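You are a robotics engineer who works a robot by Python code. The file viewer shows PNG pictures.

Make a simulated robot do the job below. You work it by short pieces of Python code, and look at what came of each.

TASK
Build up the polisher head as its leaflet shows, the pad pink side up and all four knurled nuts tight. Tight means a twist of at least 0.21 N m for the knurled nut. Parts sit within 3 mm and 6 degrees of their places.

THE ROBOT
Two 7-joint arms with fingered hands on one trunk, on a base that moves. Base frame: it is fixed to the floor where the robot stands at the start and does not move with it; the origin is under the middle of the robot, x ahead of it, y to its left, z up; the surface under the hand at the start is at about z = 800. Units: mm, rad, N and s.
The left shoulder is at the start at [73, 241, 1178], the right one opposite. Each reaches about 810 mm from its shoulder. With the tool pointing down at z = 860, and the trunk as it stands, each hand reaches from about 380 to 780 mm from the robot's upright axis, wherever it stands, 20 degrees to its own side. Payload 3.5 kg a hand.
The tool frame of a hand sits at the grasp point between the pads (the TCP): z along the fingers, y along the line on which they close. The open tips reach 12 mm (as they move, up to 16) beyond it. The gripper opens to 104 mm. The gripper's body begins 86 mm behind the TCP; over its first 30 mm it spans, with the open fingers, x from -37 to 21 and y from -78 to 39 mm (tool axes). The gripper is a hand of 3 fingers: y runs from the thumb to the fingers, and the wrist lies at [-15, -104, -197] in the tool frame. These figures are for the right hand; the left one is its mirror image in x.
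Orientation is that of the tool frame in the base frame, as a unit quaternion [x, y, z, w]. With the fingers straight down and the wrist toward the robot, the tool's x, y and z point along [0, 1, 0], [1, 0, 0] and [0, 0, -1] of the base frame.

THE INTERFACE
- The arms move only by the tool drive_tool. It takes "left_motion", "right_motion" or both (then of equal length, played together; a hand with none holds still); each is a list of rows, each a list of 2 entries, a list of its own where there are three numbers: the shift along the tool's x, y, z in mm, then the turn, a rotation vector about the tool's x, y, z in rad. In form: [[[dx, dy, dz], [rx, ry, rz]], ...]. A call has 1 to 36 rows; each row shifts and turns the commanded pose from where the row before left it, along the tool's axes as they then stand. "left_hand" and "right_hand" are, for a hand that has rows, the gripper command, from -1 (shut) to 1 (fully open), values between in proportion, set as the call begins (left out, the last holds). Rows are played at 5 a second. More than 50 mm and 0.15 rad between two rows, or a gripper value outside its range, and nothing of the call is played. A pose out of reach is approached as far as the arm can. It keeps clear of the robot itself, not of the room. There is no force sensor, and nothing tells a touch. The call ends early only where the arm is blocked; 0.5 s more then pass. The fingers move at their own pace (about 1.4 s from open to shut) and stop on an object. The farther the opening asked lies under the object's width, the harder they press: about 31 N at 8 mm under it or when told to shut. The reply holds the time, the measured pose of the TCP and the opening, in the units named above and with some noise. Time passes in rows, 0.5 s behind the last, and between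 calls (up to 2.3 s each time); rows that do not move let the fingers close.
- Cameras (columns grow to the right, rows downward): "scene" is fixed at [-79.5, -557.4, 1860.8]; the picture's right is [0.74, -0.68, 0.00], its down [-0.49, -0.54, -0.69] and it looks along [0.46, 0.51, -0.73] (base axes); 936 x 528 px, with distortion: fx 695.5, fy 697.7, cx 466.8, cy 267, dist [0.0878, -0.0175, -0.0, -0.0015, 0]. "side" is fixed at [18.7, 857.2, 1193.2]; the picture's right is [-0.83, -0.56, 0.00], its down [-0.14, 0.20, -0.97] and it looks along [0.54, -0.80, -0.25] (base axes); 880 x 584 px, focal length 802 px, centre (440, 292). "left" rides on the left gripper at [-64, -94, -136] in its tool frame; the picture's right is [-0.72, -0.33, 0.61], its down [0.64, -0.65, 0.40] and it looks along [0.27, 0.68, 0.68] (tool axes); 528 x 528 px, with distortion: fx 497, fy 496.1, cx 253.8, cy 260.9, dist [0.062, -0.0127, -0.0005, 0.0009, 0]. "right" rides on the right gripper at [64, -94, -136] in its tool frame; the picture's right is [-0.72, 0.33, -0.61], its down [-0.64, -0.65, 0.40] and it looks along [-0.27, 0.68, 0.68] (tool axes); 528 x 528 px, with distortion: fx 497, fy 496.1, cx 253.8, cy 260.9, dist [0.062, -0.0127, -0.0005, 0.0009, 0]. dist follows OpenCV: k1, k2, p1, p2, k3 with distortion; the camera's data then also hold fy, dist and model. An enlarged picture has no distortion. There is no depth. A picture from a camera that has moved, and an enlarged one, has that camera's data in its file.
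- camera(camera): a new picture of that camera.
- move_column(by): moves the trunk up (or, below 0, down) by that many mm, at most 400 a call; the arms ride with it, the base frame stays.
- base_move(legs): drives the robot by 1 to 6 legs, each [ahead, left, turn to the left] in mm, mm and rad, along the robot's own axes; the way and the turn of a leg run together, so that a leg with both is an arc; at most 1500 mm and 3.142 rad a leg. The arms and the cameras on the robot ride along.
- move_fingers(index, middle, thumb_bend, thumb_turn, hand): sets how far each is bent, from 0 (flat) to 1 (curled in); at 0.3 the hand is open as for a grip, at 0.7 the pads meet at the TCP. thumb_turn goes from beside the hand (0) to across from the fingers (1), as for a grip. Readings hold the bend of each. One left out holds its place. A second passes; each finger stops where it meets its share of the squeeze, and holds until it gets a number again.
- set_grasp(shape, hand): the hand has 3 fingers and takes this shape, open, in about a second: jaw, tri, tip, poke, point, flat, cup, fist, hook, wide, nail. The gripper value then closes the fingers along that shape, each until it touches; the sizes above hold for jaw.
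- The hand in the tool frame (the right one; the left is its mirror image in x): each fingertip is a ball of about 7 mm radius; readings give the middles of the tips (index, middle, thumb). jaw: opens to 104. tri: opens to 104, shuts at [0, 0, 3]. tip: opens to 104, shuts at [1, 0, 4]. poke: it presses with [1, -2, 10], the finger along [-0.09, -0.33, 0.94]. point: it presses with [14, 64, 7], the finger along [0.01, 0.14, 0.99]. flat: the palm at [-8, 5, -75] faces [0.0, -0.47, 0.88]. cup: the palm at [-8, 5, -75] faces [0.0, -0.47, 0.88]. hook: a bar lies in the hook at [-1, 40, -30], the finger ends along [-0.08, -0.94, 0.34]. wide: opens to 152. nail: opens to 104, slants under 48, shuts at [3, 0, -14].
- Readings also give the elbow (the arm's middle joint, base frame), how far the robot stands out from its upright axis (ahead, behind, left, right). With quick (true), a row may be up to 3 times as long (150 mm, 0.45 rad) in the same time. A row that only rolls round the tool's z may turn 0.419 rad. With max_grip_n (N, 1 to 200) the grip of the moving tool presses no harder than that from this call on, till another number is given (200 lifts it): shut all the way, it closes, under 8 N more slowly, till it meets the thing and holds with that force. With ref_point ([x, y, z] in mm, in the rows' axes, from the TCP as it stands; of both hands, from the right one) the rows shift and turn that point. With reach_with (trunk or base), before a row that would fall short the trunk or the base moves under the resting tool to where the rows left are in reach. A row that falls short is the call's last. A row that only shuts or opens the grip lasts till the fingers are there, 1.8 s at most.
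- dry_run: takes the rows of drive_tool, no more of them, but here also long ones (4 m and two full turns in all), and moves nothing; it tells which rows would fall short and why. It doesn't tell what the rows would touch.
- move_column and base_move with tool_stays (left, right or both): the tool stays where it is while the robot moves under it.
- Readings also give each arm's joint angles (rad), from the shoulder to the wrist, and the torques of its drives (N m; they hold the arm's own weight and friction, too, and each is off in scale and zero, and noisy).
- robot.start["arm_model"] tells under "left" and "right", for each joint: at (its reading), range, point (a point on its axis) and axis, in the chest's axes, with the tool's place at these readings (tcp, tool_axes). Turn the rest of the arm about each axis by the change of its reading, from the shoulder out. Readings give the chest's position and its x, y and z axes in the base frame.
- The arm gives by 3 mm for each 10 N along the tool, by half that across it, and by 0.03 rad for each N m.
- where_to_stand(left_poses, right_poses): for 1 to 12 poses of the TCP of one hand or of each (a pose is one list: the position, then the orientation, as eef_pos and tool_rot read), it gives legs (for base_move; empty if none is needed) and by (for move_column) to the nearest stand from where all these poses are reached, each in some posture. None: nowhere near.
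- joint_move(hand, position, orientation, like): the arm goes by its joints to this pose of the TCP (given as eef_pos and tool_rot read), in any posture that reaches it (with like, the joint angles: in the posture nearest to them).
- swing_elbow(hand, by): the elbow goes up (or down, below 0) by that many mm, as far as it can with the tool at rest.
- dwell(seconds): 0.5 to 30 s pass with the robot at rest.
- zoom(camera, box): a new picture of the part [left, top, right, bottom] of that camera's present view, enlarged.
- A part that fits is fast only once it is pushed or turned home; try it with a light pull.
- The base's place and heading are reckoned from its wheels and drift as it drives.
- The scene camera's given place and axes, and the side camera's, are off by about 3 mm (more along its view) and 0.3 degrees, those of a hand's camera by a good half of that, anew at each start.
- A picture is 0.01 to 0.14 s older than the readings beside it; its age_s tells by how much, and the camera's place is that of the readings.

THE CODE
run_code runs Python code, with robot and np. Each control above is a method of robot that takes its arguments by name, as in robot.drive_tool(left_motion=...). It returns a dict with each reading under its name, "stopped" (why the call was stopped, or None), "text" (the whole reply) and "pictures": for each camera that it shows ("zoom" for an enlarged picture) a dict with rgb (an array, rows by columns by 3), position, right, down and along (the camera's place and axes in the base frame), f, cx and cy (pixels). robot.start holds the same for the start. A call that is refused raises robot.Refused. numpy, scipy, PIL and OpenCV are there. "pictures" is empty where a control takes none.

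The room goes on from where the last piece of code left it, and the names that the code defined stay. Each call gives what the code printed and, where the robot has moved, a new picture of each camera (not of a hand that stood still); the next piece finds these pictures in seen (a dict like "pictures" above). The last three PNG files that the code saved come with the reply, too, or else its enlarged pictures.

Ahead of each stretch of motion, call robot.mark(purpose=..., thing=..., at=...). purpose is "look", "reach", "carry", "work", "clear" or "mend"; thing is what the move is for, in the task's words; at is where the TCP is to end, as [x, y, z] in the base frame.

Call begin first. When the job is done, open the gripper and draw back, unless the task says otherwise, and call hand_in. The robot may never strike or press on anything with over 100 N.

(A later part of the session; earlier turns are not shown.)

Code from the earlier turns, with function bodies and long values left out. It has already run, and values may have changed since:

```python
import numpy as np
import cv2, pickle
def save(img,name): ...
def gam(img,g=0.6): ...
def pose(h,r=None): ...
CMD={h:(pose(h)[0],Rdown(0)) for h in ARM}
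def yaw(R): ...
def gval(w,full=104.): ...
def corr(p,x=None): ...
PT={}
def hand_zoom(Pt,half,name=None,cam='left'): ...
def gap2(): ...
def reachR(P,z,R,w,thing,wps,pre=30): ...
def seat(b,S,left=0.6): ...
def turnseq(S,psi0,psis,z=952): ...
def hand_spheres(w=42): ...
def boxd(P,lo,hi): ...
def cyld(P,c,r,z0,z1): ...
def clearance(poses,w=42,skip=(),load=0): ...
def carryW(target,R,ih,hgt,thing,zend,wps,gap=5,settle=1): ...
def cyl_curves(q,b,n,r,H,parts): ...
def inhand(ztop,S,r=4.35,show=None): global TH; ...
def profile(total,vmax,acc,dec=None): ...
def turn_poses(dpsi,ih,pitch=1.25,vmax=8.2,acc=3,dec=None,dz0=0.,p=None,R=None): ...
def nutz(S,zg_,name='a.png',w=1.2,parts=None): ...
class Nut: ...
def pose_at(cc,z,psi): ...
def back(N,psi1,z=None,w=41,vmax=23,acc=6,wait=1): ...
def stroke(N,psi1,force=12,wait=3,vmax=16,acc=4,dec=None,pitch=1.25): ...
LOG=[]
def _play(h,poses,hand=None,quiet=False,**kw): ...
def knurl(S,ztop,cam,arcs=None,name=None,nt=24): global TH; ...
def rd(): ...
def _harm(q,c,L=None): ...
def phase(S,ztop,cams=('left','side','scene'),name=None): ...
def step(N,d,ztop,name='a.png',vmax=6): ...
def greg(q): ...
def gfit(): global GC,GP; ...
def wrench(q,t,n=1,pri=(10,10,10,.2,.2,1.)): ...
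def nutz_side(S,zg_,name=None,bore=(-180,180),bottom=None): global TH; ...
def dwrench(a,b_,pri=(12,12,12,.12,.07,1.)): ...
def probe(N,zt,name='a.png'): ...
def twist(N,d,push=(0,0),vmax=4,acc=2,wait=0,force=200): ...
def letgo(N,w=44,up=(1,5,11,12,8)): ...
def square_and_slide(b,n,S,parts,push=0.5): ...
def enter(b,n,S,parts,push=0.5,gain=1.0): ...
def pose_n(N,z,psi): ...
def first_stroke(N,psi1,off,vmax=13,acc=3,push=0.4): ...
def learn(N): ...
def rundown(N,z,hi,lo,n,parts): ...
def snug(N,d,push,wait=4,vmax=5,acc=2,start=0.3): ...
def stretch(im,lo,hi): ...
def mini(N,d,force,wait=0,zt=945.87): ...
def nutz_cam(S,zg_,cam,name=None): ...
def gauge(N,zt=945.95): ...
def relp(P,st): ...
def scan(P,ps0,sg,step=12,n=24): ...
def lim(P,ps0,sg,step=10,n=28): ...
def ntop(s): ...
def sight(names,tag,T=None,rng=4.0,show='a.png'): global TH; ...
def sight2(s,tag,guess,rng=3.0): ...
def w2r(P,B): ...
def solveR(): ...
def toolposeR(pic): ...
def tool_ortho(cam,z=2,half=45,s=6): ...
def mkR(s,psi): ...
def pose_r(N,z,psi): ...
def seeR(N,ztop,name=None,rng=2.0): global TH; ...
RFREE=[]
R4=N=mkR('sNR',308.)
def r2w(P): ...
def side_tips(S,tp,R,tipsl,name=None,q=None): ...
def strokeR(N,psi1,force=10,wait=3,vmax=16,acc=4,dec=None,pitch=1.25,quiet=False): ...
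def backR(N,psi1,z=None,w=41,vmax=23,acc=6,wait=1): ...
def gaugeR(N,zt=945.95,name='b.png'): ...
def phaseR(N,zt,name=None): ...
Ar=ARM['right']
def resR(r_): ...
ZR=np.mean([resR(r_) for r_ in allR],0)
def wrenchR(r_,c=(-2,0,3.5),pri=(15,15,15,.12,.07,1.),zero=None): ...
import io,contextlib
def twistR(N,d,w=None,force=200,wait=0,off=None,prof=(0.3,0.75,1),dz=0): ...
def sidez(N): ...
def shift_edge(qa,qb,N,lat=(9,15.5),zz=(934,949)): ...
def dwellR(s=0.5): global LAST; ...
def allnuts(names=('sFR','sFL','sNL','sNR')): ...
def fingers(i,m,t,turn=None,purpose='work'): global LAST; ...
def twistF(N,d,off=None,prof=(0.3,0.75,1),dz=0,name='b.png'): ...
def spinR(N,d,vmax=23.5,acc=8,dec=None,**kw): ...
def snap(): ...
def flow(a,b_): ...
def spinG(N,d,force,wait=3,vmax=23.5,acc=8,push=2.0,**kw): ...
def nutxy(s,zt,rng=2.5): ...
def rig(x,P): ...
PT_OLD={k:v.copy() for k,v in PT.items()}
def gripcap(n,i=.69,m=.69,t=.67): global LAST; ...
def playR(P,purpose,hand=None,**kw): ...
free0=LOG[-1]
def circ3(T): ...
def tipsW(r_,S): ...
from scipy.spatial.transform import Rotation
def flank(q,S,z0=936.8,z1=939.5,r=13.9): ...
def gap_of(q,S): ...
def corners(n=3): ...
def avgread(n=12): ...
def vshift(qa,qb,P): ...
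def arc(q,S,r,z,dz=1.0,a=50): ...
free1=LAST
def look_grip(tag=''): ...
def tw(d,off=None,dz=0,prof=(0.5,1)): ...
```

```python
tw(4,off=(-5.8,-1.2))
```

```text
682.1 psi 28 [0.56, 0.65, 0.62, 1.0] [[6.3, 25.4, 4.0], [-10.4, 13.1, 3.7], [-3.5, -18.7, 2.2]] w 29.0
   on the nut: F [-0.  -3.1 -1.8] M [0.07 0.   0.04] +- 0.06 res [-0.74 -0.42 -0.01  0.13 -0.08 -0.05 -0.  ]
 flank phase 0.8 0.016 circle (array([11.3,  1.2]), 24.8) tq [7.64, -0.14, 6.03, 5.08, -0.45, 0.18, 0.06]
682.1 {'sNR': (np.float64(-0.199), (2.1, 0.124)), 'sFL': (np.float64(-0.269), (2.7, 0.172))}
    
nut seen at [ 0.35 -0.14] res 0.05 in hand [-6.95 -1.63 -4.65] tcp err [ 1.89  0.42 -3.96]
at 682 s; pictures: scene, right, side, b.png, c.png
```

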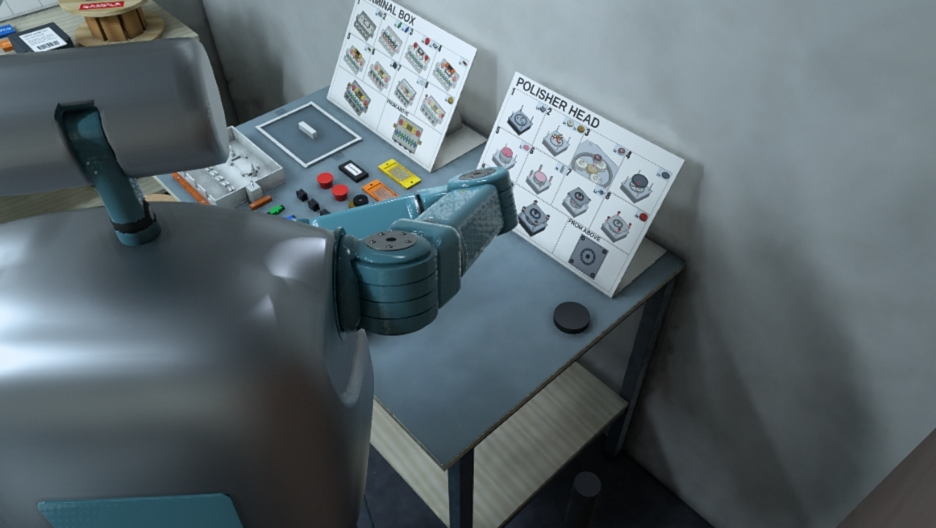

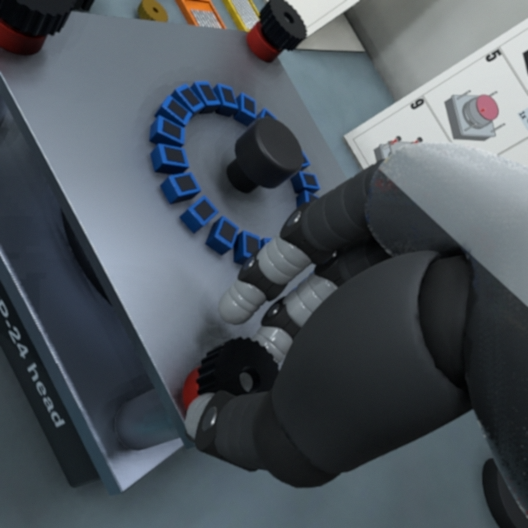

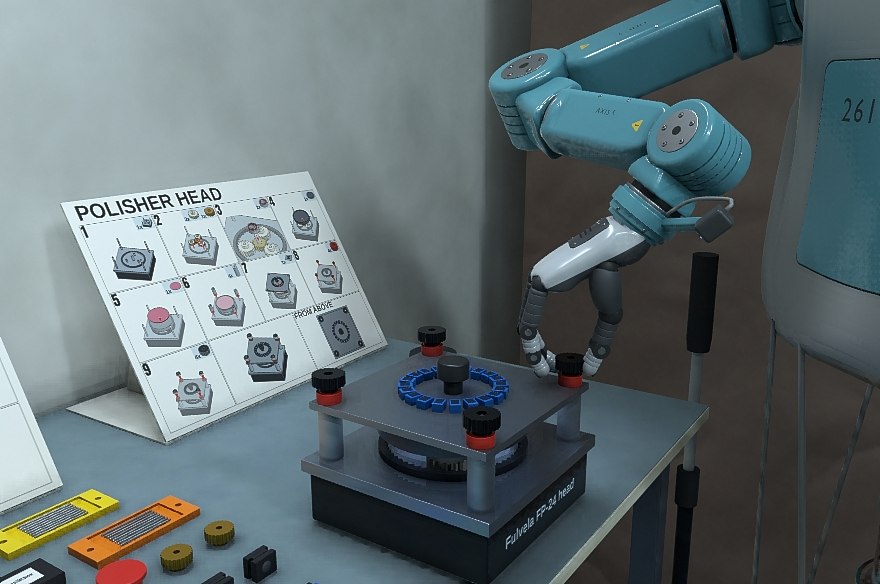

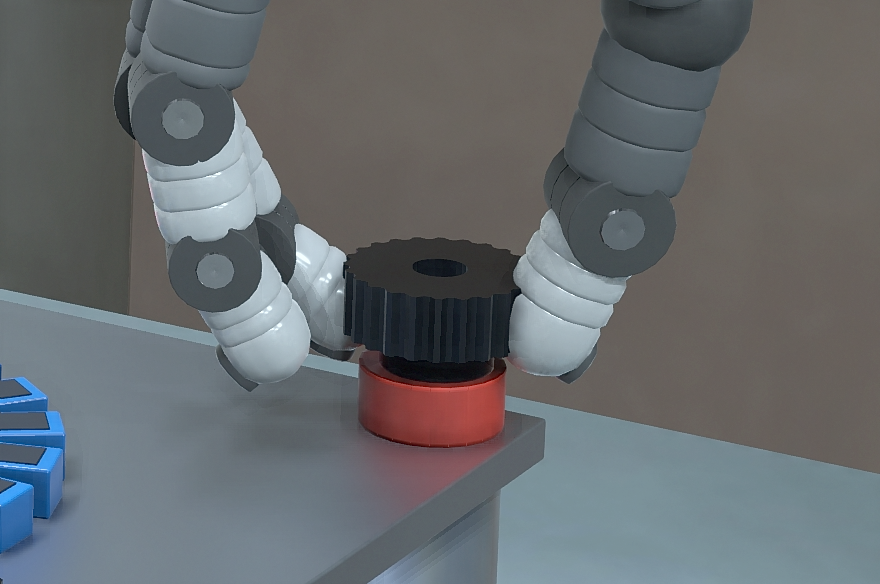

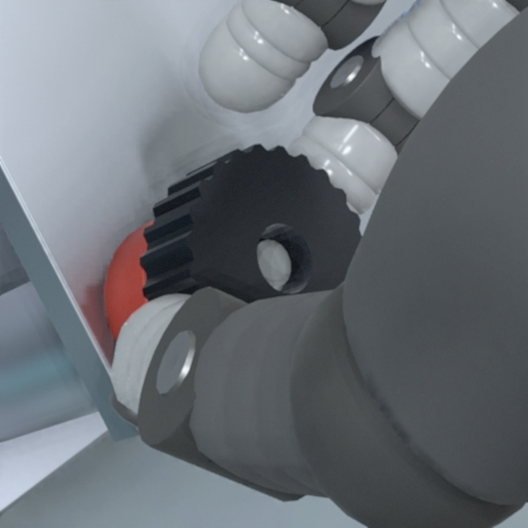

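```python
fingers(.56,.69,.66); look_grip()
```

```text
683.5 [0.56, 0.66, 0.62, 1.0] [[6.3, 25.4, 4.0], [-9.4, 11.7, 4.7], [-0.7, -21.7, 3.1]] w 32.2 err [ 3.   4.3 -2.8]
   on the nut: F [-4.6 -6.8 -1.6] M [0.04 0.01 0.11] +- 0.06 res [-0.77 -0.64  0.29 -0.25 -0.05 -0.05 -0.  ]
 flank phase 1.8 0.089 circle (array([14.5,  0.1]), 26.6) tq [5.9, 0.73, 4.18, 6.21, 0.66, -0.29, -0.08]
683.5 {'sNR': (np.float64(-0.196), (2.6, 0.116)), 'sFL': (np.float64(-0.273), (2.8, 0.172))}
    
nut seen at [ 0.39 -0.73] res 0.22 in hand [-10.16  -4.07  -4.91] tcp err [ 2.58  3.83 -4.21]
at 683 s; pictures: scene, right, side, b.png, c.png
```

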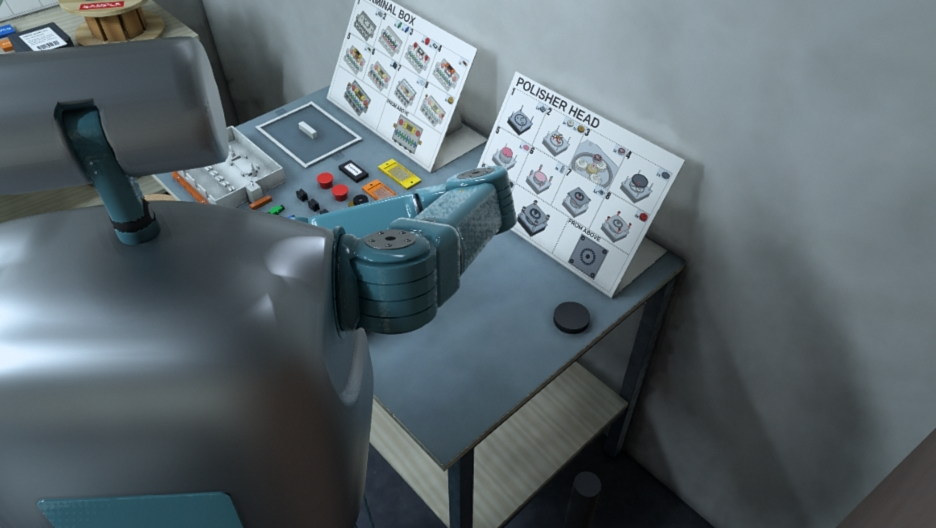

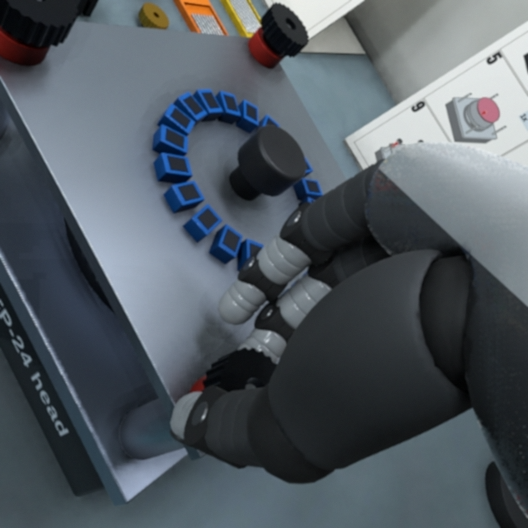

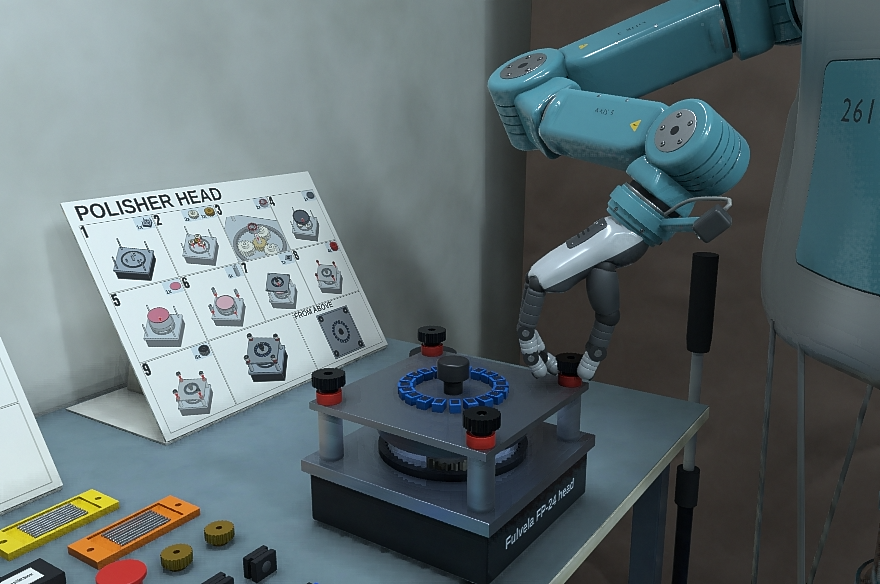

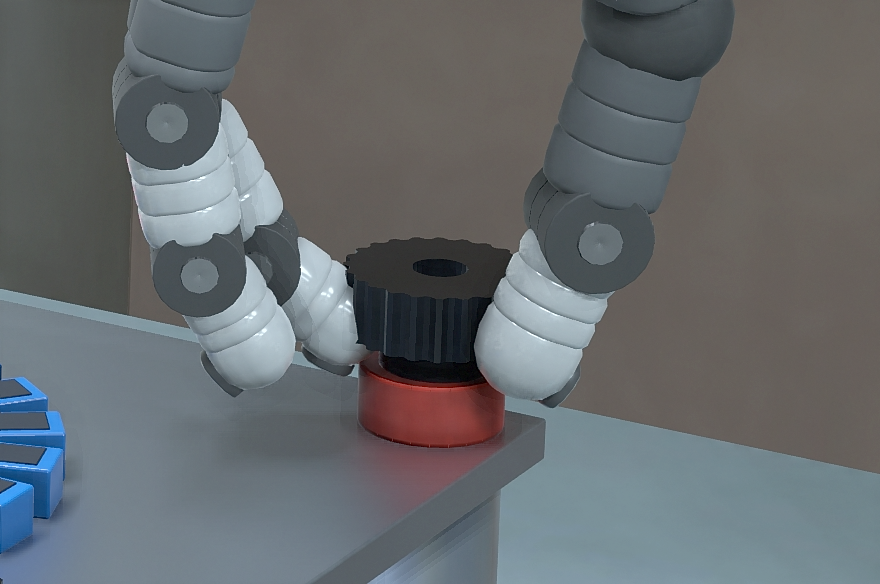

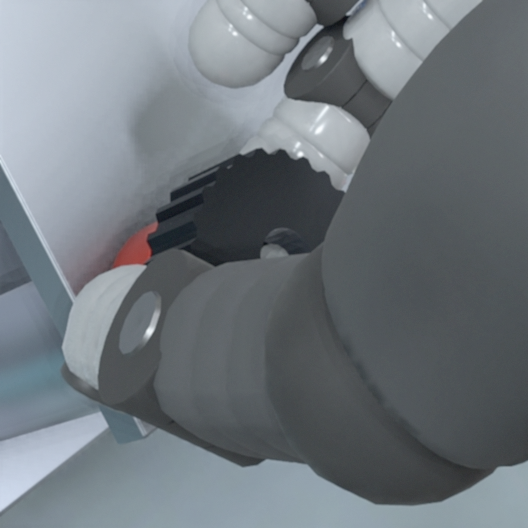

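```python
import matplotlib
pts_=[]
for r_ in LOG:
    if r_['clock']>580 and r_['right_gripper_width']<33 and r_['right_eef_pos'][2]<950:
        p=np.array(r_['right_eef_pos']); R=Rotation.from_quat(r_['right_tool_rot']).as_matrix(); S=(PT_OLD if r_['clock']<646.5 else PT)['sNR']; row=[]
        for k,t in enumerate(r_['right_fingertips']):
            w=r2w(p+R@np.array(t))-np.r_[S[:2],946.1]; pts_.append((r_['clock'],k,*w)); row.append((round(float(np.degrees(np.arctan2(w[1],w[0])))),round(float(np.hypot(*w[:2])),1),round(float(w[2]),1)))
        print(r_['clock'],row)
```

```text
Traceback (most recent call last):
  File "code274", line 1, in <module>
    import matplotlib
ModuleNotFoundError: No module named 'matplotlib'
at 683 s; pictures: none, as the robot has not moved
```

```python
pts_=[]
for r_ in LOG:
    if r_['clock']>580 and r_['right_gripper_width']<33 and r_['right_eef_pos'][2]<950:
        p=np.array(r_['right_eef_pos']); R=Rotation.from_quat(r_['right_tool_rot']).as_matrix(); S=(PT_OLD if r_['clock']<646.5 else PT)['sNR']; row=[]
        for k,t in enumerate(r_['right_fingertips']):
            w=r2w(p+R@np.array(t))-np.r_[S[:2],946.1]; pts_.append((r_['clock'],k,*w)); row.append((round(float(np.degrees(np.arctan2(w[1],w[0])))),round(float(np.hypot(*w[:2])),1),round(float(w[2]),1)))
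        print(r_['clock'],row)
img=np.full((800,800,3),255,'u1'); sc_=15
for r_ in (9,14.5,16,21.5): cv2.circle(img,(400,400),int(r_*sc_),(180,180,180),1)
for t,k,x,y,z in pts_:
    c=(int(400+x*sc_),int(400-y*sc_)); cv2.circle(img,c,4,[(255,0,0),(0,160,0),(0,0,255)][k],-1 if t>660 else 1); cv2.putText(img,str(int(t)%100),(c[0]+4,c[1]-3),0,.33,(0,0,0))
save(img,'m.png')
```

```text
587.4 [(130, 12.2, -4.2), (36, 14.7, -4.8), (-95, 17.8, -2.4)]
592.3 [(81, 13.3, -5.5), (-6, 15.3, -5.3), (-139, 15.2, -2.8)]
599.8 [(80, 14.7, -1.9), (6, 16.3, -3.0), (-139, 15.0, -1.6)]
600.4 [(82, 15.6, -3.6), (6, 16.3, -3.2), (-138, 14.9, -1.8)]
602.1 [(79, 15.3, -4.9), (-3, 15.5, -5.2), (-141, 14.8, -4.5)]
609.0 [(42, 15.9, -6.0), (-31, 18.6, -3.4), (-124, 15.8, -3.2)]
613.5 [(47, 17.2, -5.9), (-10, 18.6, -5.4), (-138, 16.3, -4.9)]
620.1 [(50, 18.2, -5.6), (2, 19.2, -6.2), (-151, 21.0, -4.4)]
621.6 [(52, 17.4, -7.2), (-4, 19.1, -6.2), (-150, 16.5, -4.3)]
623.0 [(45, 17.3, -7.0), (-12, 19.2, -6.6), (-169, 16.5, -6.8)]
624.3 [(15, 16.8, -8.1), (-36, 19.0, -6.7), (169, 17.0, -6.3)]
629.6 [(-161, 14.3, -5.1), (130, 16.7, -5.8), (-4, 18.6, -4.9)]
632.4 [(43, 17.5, -7.7), (-13, 16.9, -9.1), (177, 15.7, -6.5)]
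633.4 [(28, 17.7, -5.0), (-15, 19.3, -6.0), (177, 13.8, -4.7)]
635.5 [(30, 17.3, -5.2), (-27, 17.8, -5.7), (177, 24.8, -4.6)]
636.5 [(6, 16.5, -6.3), (-46, 21.2, -5.4), (-166, 25.7, -5.3)]
646.0 [(34, 15.6, -4.8), (-39, 15.9, -5.9), (13, 18.4, 3.2)]
647.0 [(18, 42.8, -4.6), (-5, 45.2, -4.9), (7, 20.2, 3.8)]
656.5 [(-64, 21.5, -10.2), (-125, 18.0, -9.3), (72, 18.6, -8.2)]
660.8 [(67, 15.0, -8.8), (-11, 15.1, -8.8), (159, 15.5, -6.6)]
674.9 [(80, 19.2, -8.9), (23, 19.3, -9.2), (-138, 18.7, -7.5)]
675.6 [(80, 18.9, -8.7), (21, 19.3, -9.3), (-140, 17.8, -7.9)]
676.3 [(74, 18.0, -7.6), (13, 19.8, -7.5), (-140, 18.2, -6.7)]
677.1 [(68, 18.9, -7.2), (20, 20.0, -9.1), (-142, 17.3, -7.1)]
678.9 [(70, 18.9, -7.5), (6, 18.1, -7.6), (-148, 15.7, -6.6)]
679.9 [(62, 29.7, -6.1), (11, 17.1, -6.2), (-153, 15.9, -5.1)]
680.6 [(58, 29.6, -6.3), (8, 16.5, -6.4), (-156, 16.1, -5.5)]
681.2 [(55, 30.9, -6.8), (11, 16.6, -6.2), (-158, 15.9, -5.0)]
682.1 [(52, 30.1, -7.6), (12, 15.7, -7.2), (-162, 16.9, -5.8)]
683.5 [(55, 34.1, -7.5), (28, 16.5, -8.2), (-180, 19.0, -6.8)]
at 683 s; pictures: m.png
```

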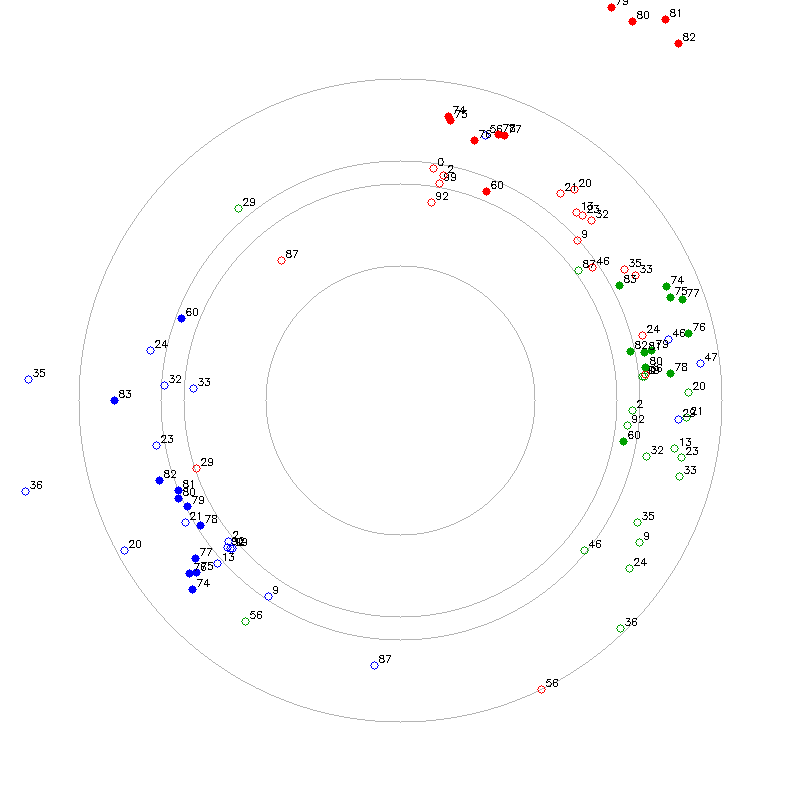

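```python
fingers(None,None,.55) if False else None
robot.mark(purpose='work',thing='knurled nut',at=r2w(CMD['right'][0]).tolist())
LAST=robot.move_fingers(thumb_bend=.55,hand='right'); LOG.append({**{k:v for k,v in LAST.items() if k not in('pictures','text')},'cmd':CMD['right'],'hand':(None,None,.55,None)})
print(LAST['clock'],LAST['right_bend'],LAST['right_fingertips'],(pose('right')[0]-CMD['right'][0]).round(1),tipsW(LAST,N.S)); look_grip()
```

```text
684.4 [0.56, 0.63, 0.54, 1.0] [[6.3, 25.4, 4.0], [-10.3, 12.4, 5.6], [-1.8, -31.7, 3.8]] [ 3.6  1.5 -3.2] [(32.2, -7.9), (16.8, -9.5), (28.1, -8.0)]
   on the nut: F [-2.  -3.5 -0.2] M [0.08 0.   0.01] +- 0.06 res [-0.73 -0.59 -0.09  0.13 -0.11 -0.06  0.  ]
 flank phase 1.2 0.028 circle (array([16.9, -5.2]), 32.4) tq [6.73, 0.67, 5.16, 4.94, 0.04, -0.04, -0.05]
684.4 {'sNR': (np.float64(-0.196), (2.0, 0.159)), 'sFL': (np.float64(-0.275), (2.7, 0.171))}
    
nut seen at [ 0.06 -0.01] res 0.08 in hand [-7.84 -2.15 -4.36] tcp err [ 1.63  1.58 -3.67]
at 684 s; pictures: scene, right, side, b.png, c.png
```

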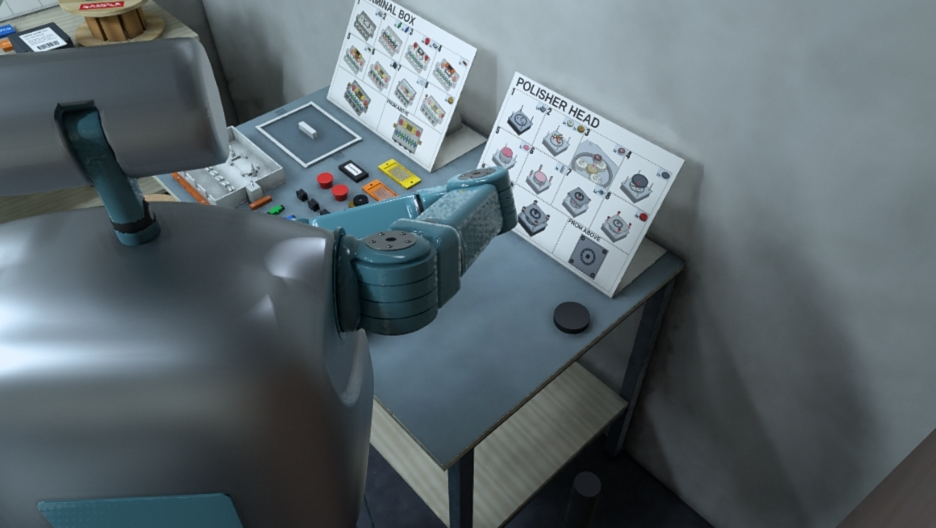

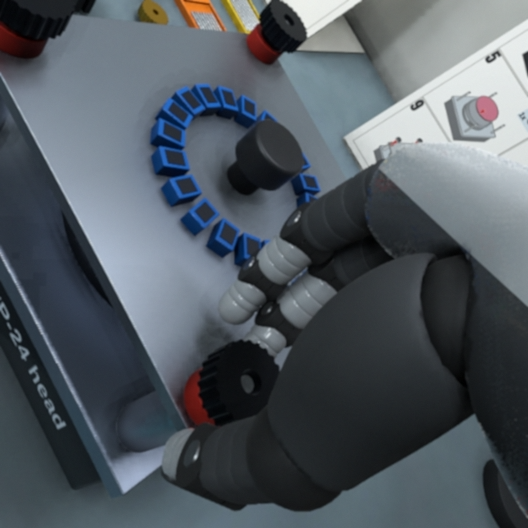

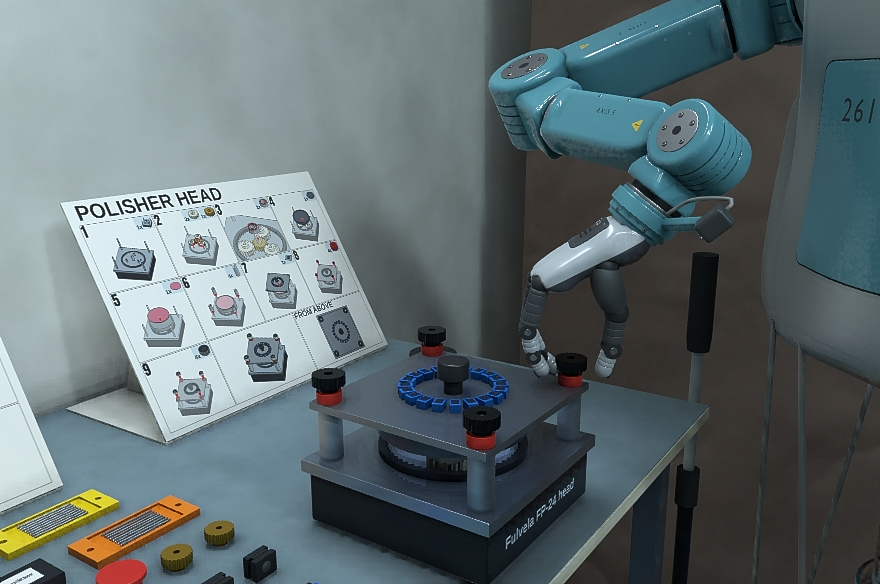

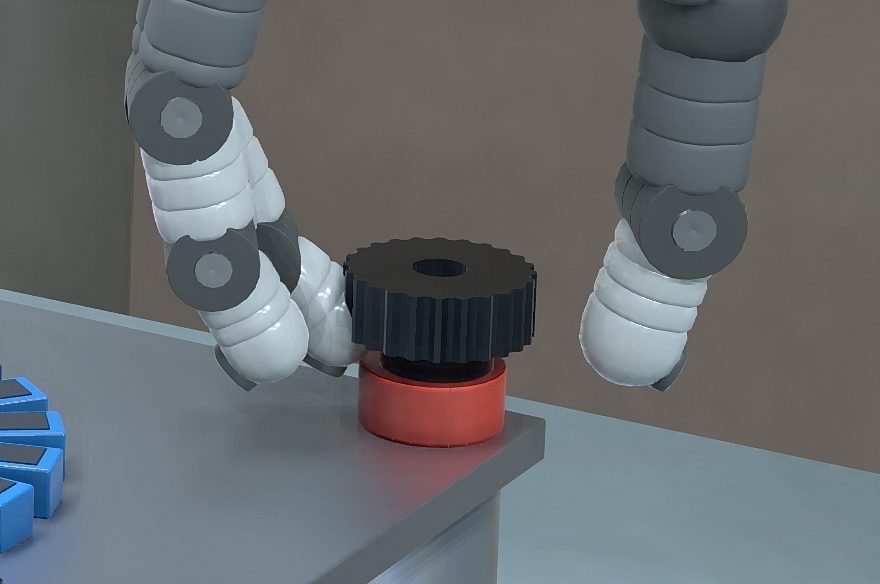

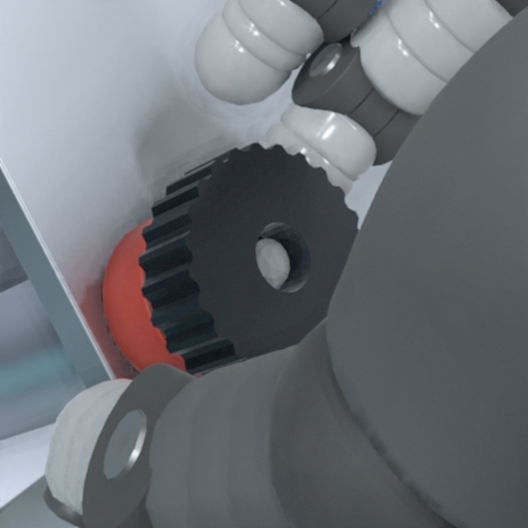

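```python
T=np.array([r_['left_joint torques'] for r_ in LOG if r_['clock']>560]); print(len(T),'parked left: mean',T.mean(0).round(2),'sd',T.std(0).round(3))
T=np.array([r_['right_joint torques'] for r_ in LOG if r_['clock']<515]); print(len(T),'parked right: mean',T.mean(0).round(2),'sd',T.std(0).round(3))
for r_ in RFREE+[free0,free1]: print(r_['clock'],round(yaw(Rotation.from_quat(r_['right_tool_rot']).as_matrix())),(resR(r_)-ZR).round(2))
for r_ in LOG[-11:]: print(r_['clock'],(resR(r_)-ZR).round(2))
q=np.array(LAST['right_joint angles']); p,Rt_,AX,Pn=Ar.fk(q,True); cc=p+Rt_@np.array([-4,-1,2.])
print(np.hstack([np.cross(AX,(cc-Pn)/1000)@Rt_,AX@Rt_]).round(3))
```

```text
54 parked left: mean [ 9.93 -4.3   2.69 -1.02  0.64 -0.2   0.08] sd [0.23 0.22 0.09 0.1  0.02 0.02 0.02]
61 parked right: mean [ 6.    4.44  8.22  1.77 -0.49  0.55  0.03] sd [0.2  0.22 0.17 0.14 0.04 0.03 0.02]
545.8 -52 [-0.84  0.25  0.02 -0.24 -0.03  0.07  0.02]
558.1 -50 [-0.12  0.01  0.48 -0.56  0.14 -0.08  0.01]
571.5 -50 [ 0.1   0.2  -0.23  0.07 -0.01 -0.05 -0.02]
583.3 178 [ 0.45 -0.24  0.04  0.21  0.01  0.06  0.01]
589.8 50 [-0.05  0.44 -0.35  1.44 -0.16  0.15 -0.07]
594.5 52 [-0.14 -0.44  0.13  1.51  0.02 -0.03 -0.04]
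628.4 176 [-0.51 -0.08  0.67 -0.31  0.21 -0.13 -0.03]
641.0 -159 [ 0.13  0.45 -0.01  0.02  0.03 -0.03  0.02]
651.4 130 [-0.67  0.28 -0.12 -0.43 -0.03 -0.02  0.02]
668.2 80 [-0.63 -0.12  0.08  1.   -0.02  0.03 -0.02]
673.6 54 [-0.66 -0.11 -0.18  1.08 -0.14  0.08  0.  ]
674.9 [-0.33 -0.14  0.52  1.2  -0.37 -0.29  0.07]
675.6 [-0.7   0.21 -0.1   1.55 -0.05 -0.31  0.06]
676.3 [-0.08  0.9   0.02  0.95  0.32 -0.71  0.01]
677.1 [-1.35  0.38 -1.49  0.11  0.4  -0.19 -0.13]
678.9 [ 0.27  0.89 -0.03  0.32 -0.2  -0.2  -0.06]
679.9 [-1.57 -0.15 -1.39  1.43  0.56  0.14 -0.06]
680.6 [-1.68  0.17 -1.41  1.8   1.1   0.17 -0.06]
681.2 [-1.8  -0.68 -0.4   2.4   0.91  0.35  0.02]
682.1 [-0.46 -0.59 -0.11  2.07  0.35  0.41  0.01]
683.5 [-2.23  0.3  -1.98  3.21  1.46 -0.06 -0.13]
684.4 [-1.37  0.22 -0.98  1.93  0.84  0.19 -0.1 ]
[[ 0.12  0.33 -0.31 -0.93  0.36  0.01]
 [-0.35  0.27  0.06 -0.13 -0.36  0.92]
 [ 0.24  0.13 -0.25 -0.12  0.93  0.34]
 [ 0.05 -0.3  -0.1   0.35  0.37 -0.86]
 [-0.12 -0.16  0.09  0.81 -0.58  0.08]
 [ 0.19 -0.11  0.05  0.54  0.67 -0.51]
 [ 0.04  0.01 -0.01  0.    0.6   0.8 ]]
at 684 s; pictures: none, as the robot has not moved
```

```python
p0,R0=CMD['right']; P=[(p0,R0)]*2
o0=N.off.copy(); z0=N.z; ps0=N.psi
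for t in (0.1,0.35,0.65,0.9,1):
    N.off=o0+(np.array([-1.3,-0.8])-o0)*t; P.append(pose_r(N,z0+(945.2-z0)*t,ps0+(45-ps0)*t))
playR(P,'work',hand=gval(40),max_grip_n=200,quiet=True); N.psi=45; N.z=945.2
free1=LAST; print(LAST['clock'],LAST['right_bend'],LAST['right_fingertips'],pose('right')[0]); allnuts()
for k in range(3): seeR(N,946.1,rng=3)
hand_zoom(np.r_[N.S[:2],942],24,'b.png','side');
```

```text
686.3 [0.55, 0.54, 0.54, 1.0] [[5.9, 26.4, 4.3], [-11.1, 28.1, 4.6], [-0.5, -27.4, 3.2]] [313.6 201.9 944.6]
686.3 {'sFR': (np.float64(-0.176), (3.4, 0.174)), 'sFL': (np.float64(-0.189), (2.8, 0.173)), 'sNL': (np.float64(-0.07), (10.4, 0.183)), 'sNR': (np.float64(-0.079), (2.1, 0.151))}
nut seen at [-0.93 -0.31] res 0.08 in hand [-2.66 -1.06 -3.25] tcp err [ 0.02  0.14 -4.78]
nut seen at [-0.97 -0.2 ] res 0.08 in hand [-2.54 -1.01 -3.25] tcp err [ 0.02  0.14 -4.78]
nut seen at [-0.93 -0.28] res 0.07 in hand [-2.63 -1.04 -3.25] tcp err [ 0.02  0.14 -4.78]
at 686 s; pictures: scene, right, side, b.png
```

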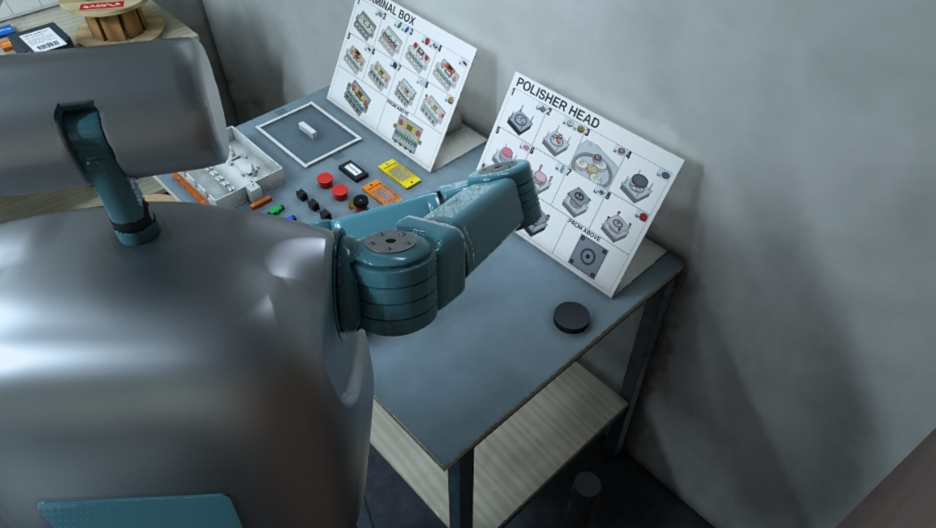

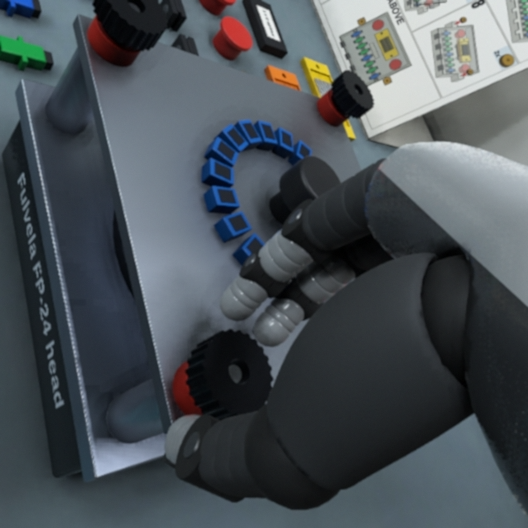

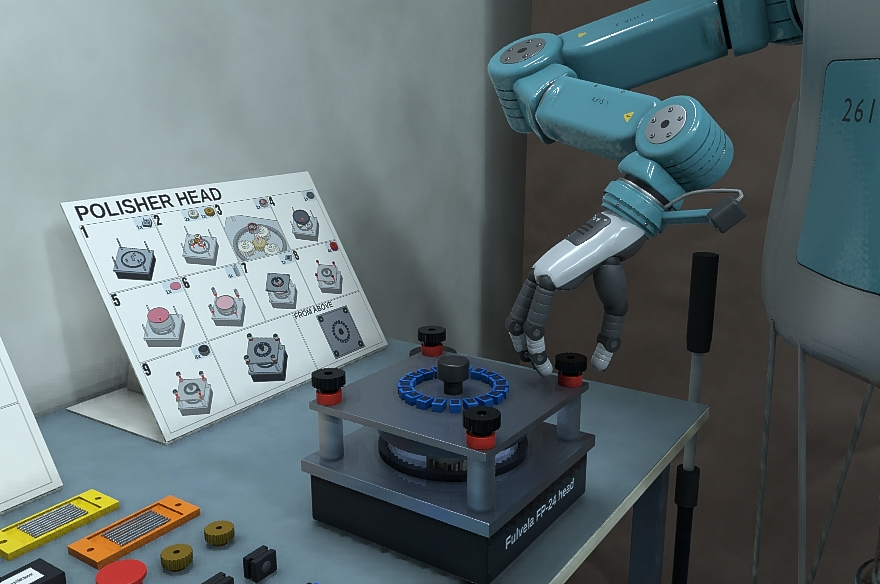

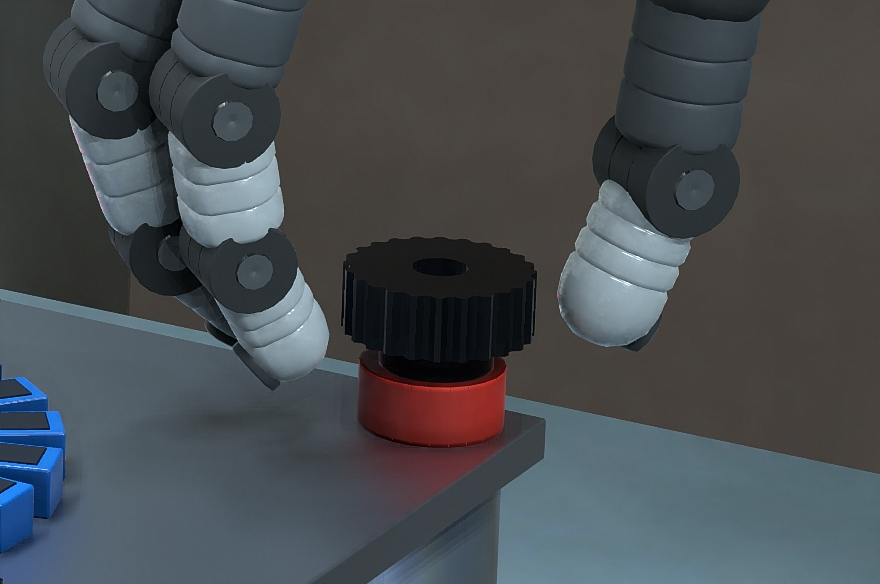

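```python
def look2():
    r=resR(LAST)-resR(free1); mz=(r[6]-0.147*(r[5]-0.69*r[4]))/0.883
    w=wrenchR(LAST,c=(-3,-1,2.5),zero=resR(free1))
    with contextlib.redirect_stdout(io.StringIO()): a=allnuts()
    print('   Mz simple %.2f'%mz,'circle',circ3(LAST['right_fingertips']),{k:(float(v[0]),v[1][0]) for k,v in a.items()})
    q=corr(hand_zoom(np.r_[N.S[:2],942],24,None,'side')); save(gam(q['rgb'],.7),'b.png')
look_grip=lambda tag='':look2()
fingers(.645,.645,.62); look2()
```

```text
687.5 [0.64, 0.63, 0.61, 1.0] [[6.6, 15.2, 4.2], [-10.1, 15.5, 4.7], [0.8, -19.4, 2.9]] w 19.8 err [ 2.2  1.5 -2.8]
   on the nut: F [0.6 0.  1. ] M [-0.01 -0.01  0.08] +- 0.06 res [ 0.49  0.39 -0.21  0.09  0.01  0.03  0.  ]
   Mz simple 0.08 circle (array([-2. , -1.1]), 18.5) {'sFR': (-0.258, 3.4), 'sFL': (-0.278, 2.8), 'sNL': (-0.133, 10.4), 'sNR': (-0.198, 2.0)}
at 688 s; pictures: scene, right, side, b.png
```

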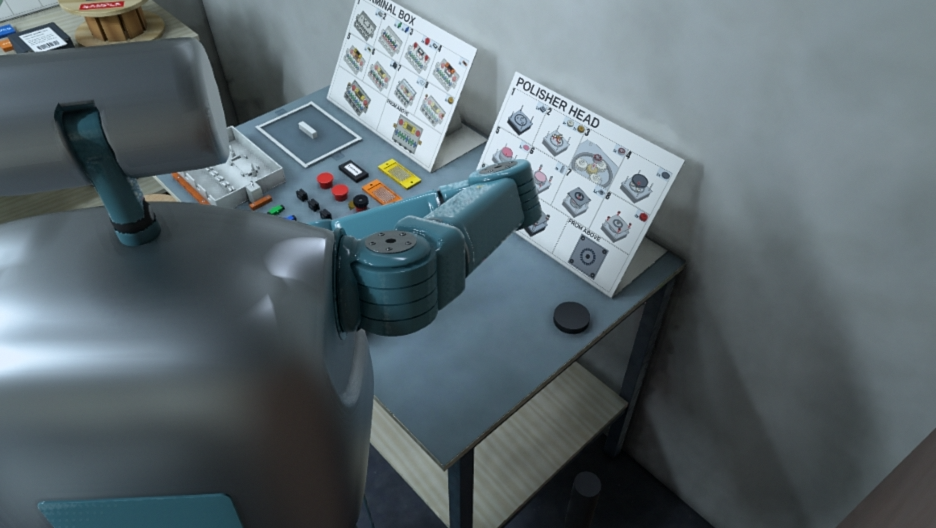

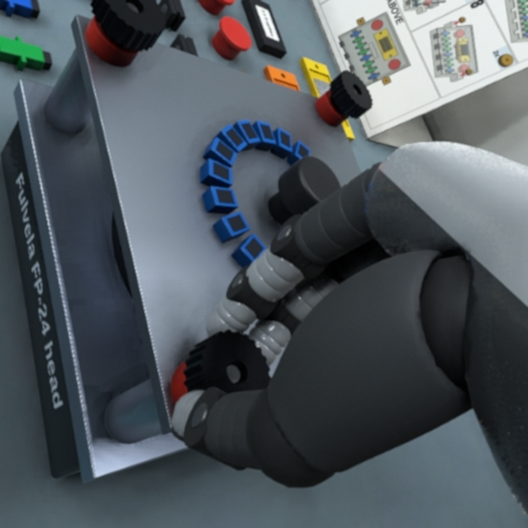

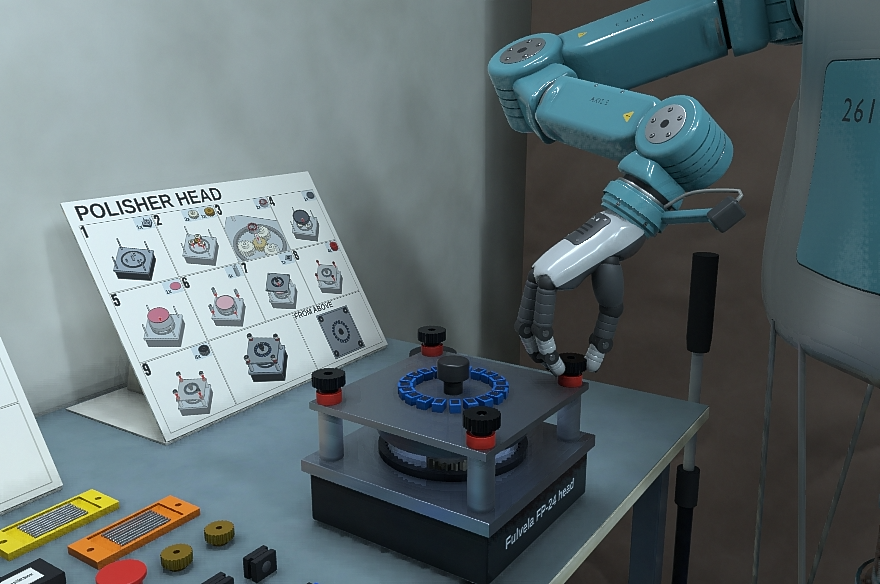

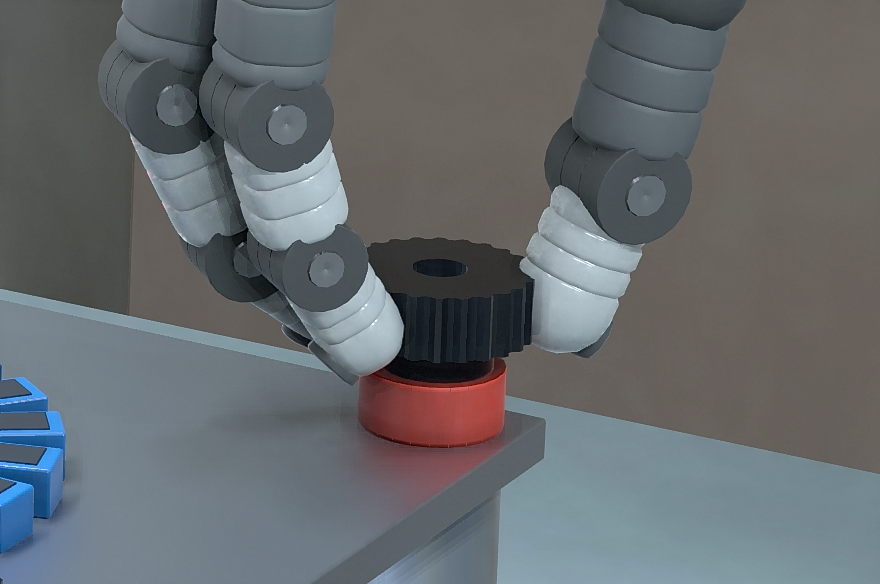

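```python
def look2(pr=True):
    r=resR(LAST)-resR(free1); mz=(r[6]-0.147*(r[5]-0.69*r[4]))/0.883
    with contextlib.redirect_stdout(io.StringIO()): a=allnuts((N.name,'sFR' if N.name!='sFR' else 'sFL')); w=wrenchR(LAST,c=(-3,-1,2.5),zero=resR(free1))
    c_,r_=circ3(LAST['right_fingertips'])
    print('   F',w[:3].round(1),'M',w[3:].round(2),'Mz simple %.2f'%mz,'circle',c_,r_,{k:(float(v[0]),v[1][0]) for k,v in a.items()})
    q=corr(hand_zoom(np.r_[N.S[:2],942],24,None,'side')); save(gam(q['rgb'],.7),'b.png')
    return dict(w=w,mz=mz,a=a,r=r_)
def tw(d,off=None,dz=0,prof=(0.5,1)):
    o0=N.off.copy(); o1=o0 if off is None else np.array(off,float); P=[]
    for t in prof: N.off=o0+(o1-o0)*t; P.append(pose_r(N,N.z+dz*t,N.psi-d*t))
    playR(P,'work',quiet=True); N.psi-=d; N.turned+=d; N.z+=dz
    print(LAST['clock'],'psi',N.psi,LAST['right_bend'],LAST['right_fingertips'],'w',LAST['right_gripper_width']); return look2()
prev=np.array(LAST['right_bend'])
for k in range(4):
    o=tw(3,off=N.off+[-0.2,0])
    if np.abs(np.array(LAST['right_bend'])-prev).max()>0.025 or o['r']<17.3 or abs(o['a']['sFR'][1][0]-3.4)>0.4: break
```

```text
688.6 psi 42 [0.66, 0.64, 0.59, 1.0] [[6.6, 14.2, 3.1], [-11.3, 14.9, 4.2], [0.8, -19.7, 2.5]] w 19.8
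   F [-1.1 -2.  -4.3] M [-0.04 -0.01  0.13] Mz simple 0.12 circle [-3.  -1.6] 18.5 {'sNR': (-0.2, 2.1), 'sFR': (-0.263, 3.4)}
689.3 psi 39 [0.66, 0.63, 0.59, 1.0] [[6.6, 14.2, 3.1], [-11.3, 15.7, 3.1], [-0.7, -20.1, 2.2]] w 19.7
   F [-1.5 -3.1 -4.6] M [ 0.08 -0.02  0.16] Mz simple 0.15 circle [-3.7 -1.5] 18.8 {'sNR': (-0.195, 1.9), 'sFR': (-0.258, 3.4)}
689.9 psi 36 [0.66, 0.63, 0.59, 1.0] [[6.6, 14.2, 3.1], [-11.3, 15.7, 3.1], [-1.3, -20.1, 2.1]] w 19.7
   F [-1.3 -1.3 -3.6] M [ 0.06 -0.02  0.17] Mz simple 0.17 circle [-3.7 -1.5] 18.8 {'sNR': (-0.204, 2.1), 'sFR': (-0.257, 3.4)}
690.6 psi 33 [0.66, 0.63, 0.59, 1.0] [[6.6, 14.2, 3.1], [-11.3, 15.7, 3.1], [-1.3, -20.1, 2.1]] w 19.6
   F [-2.1 -4.5 -4.6] M [ 0.07 -0.02  0.23] Mz simple 0.21 circle [-3.7 -1.5] 18.8 {'sNR': (-0.194, 1.3), 'sFR': (-0.261, 3.4)}
at 691 s; pictures: scene, right, side, b.png
```

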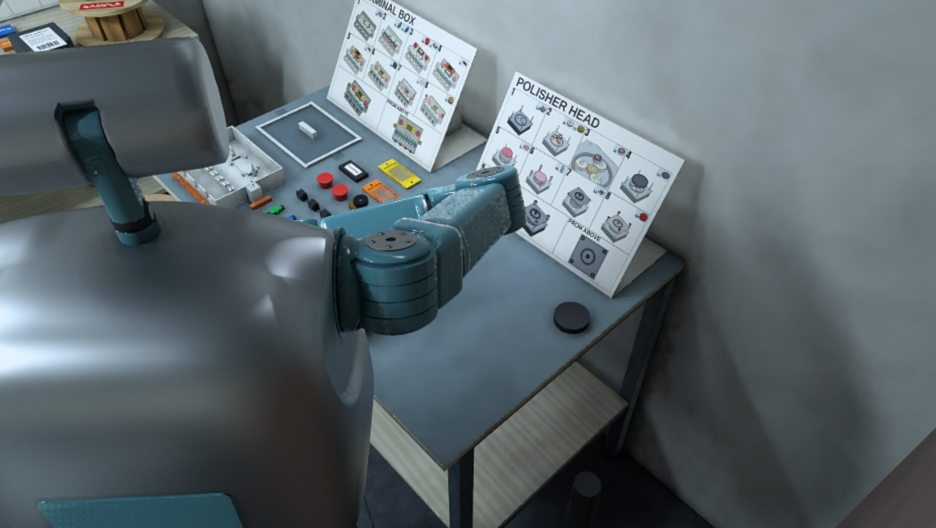

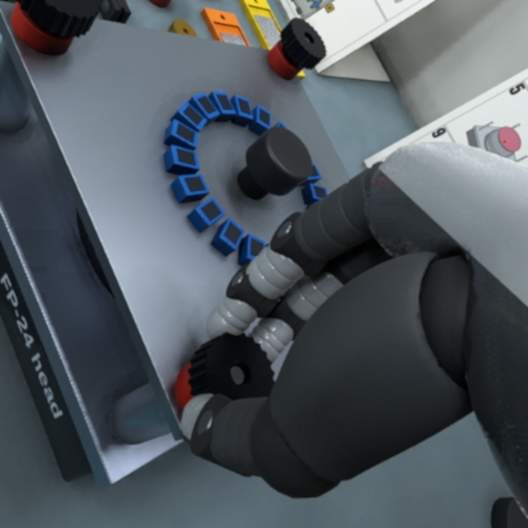

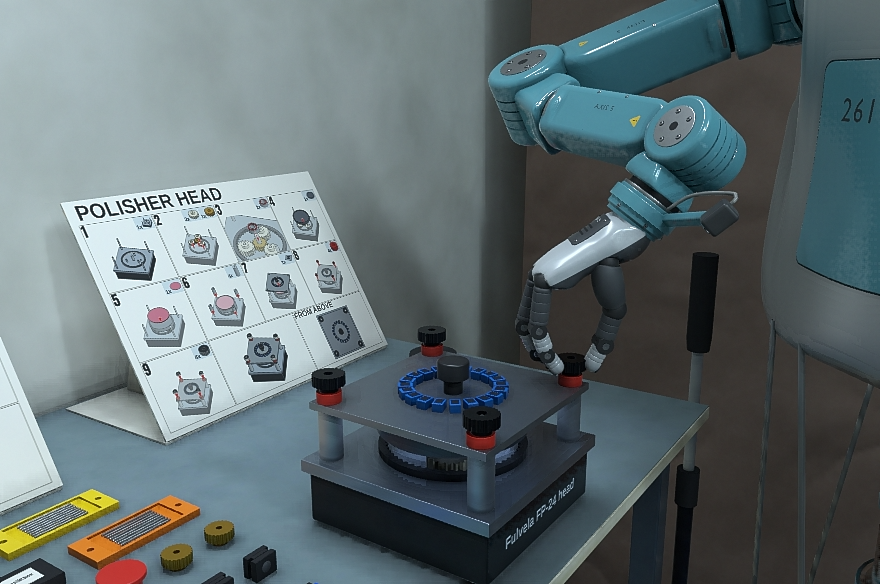

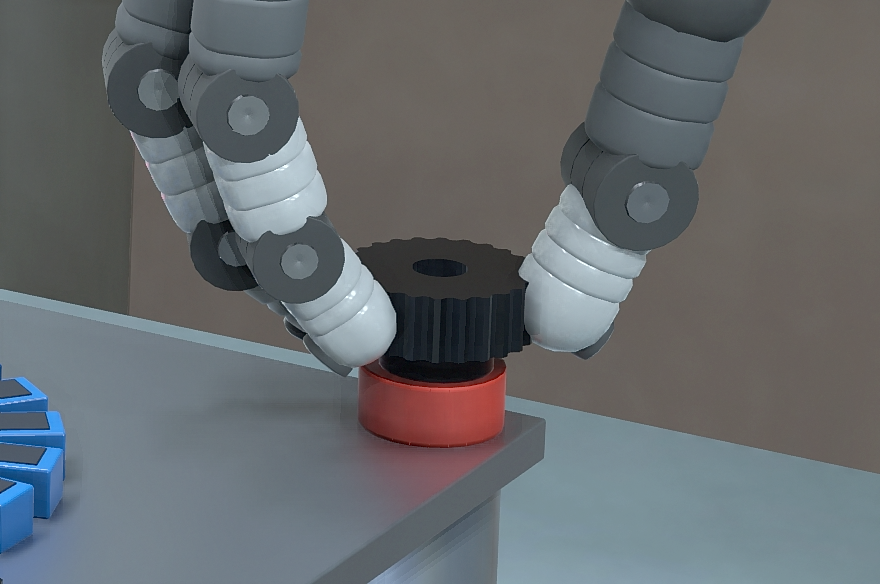

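```python
prev=np.array(LAST['right_bend'])
for k in range(4):
    o=tw(2.5,off=N.off+[-0.15,-0.2])
    if np.abs(np.array(LAST['right_bend'])-prev).max()>0.025 or o['r']<17.3 or abs(o['a']['sFR'][1][0]-3.4)>0.4: break
    prev=np.array(LAST['right_bend'])
```

```text
691.4 psi 30.5 [0.63, 0.63, 0.63, 1.0] [[5.7, 15.0, 5.1], [-12.2, 15.9, 4.1], [-0.7, -20.0, 3.2]] w 20.5
   F [-1.6 -2.6 -0.9] M [ 0.03 -0.01  0.18] Mz simple 0.16 circle [-4.1 -1.3] 19.0 {'sNR': (-0.194, 1.0), 'sFR': (-0.256, 3.4)}
at 691 s; pictures: scene, side, b.png
```

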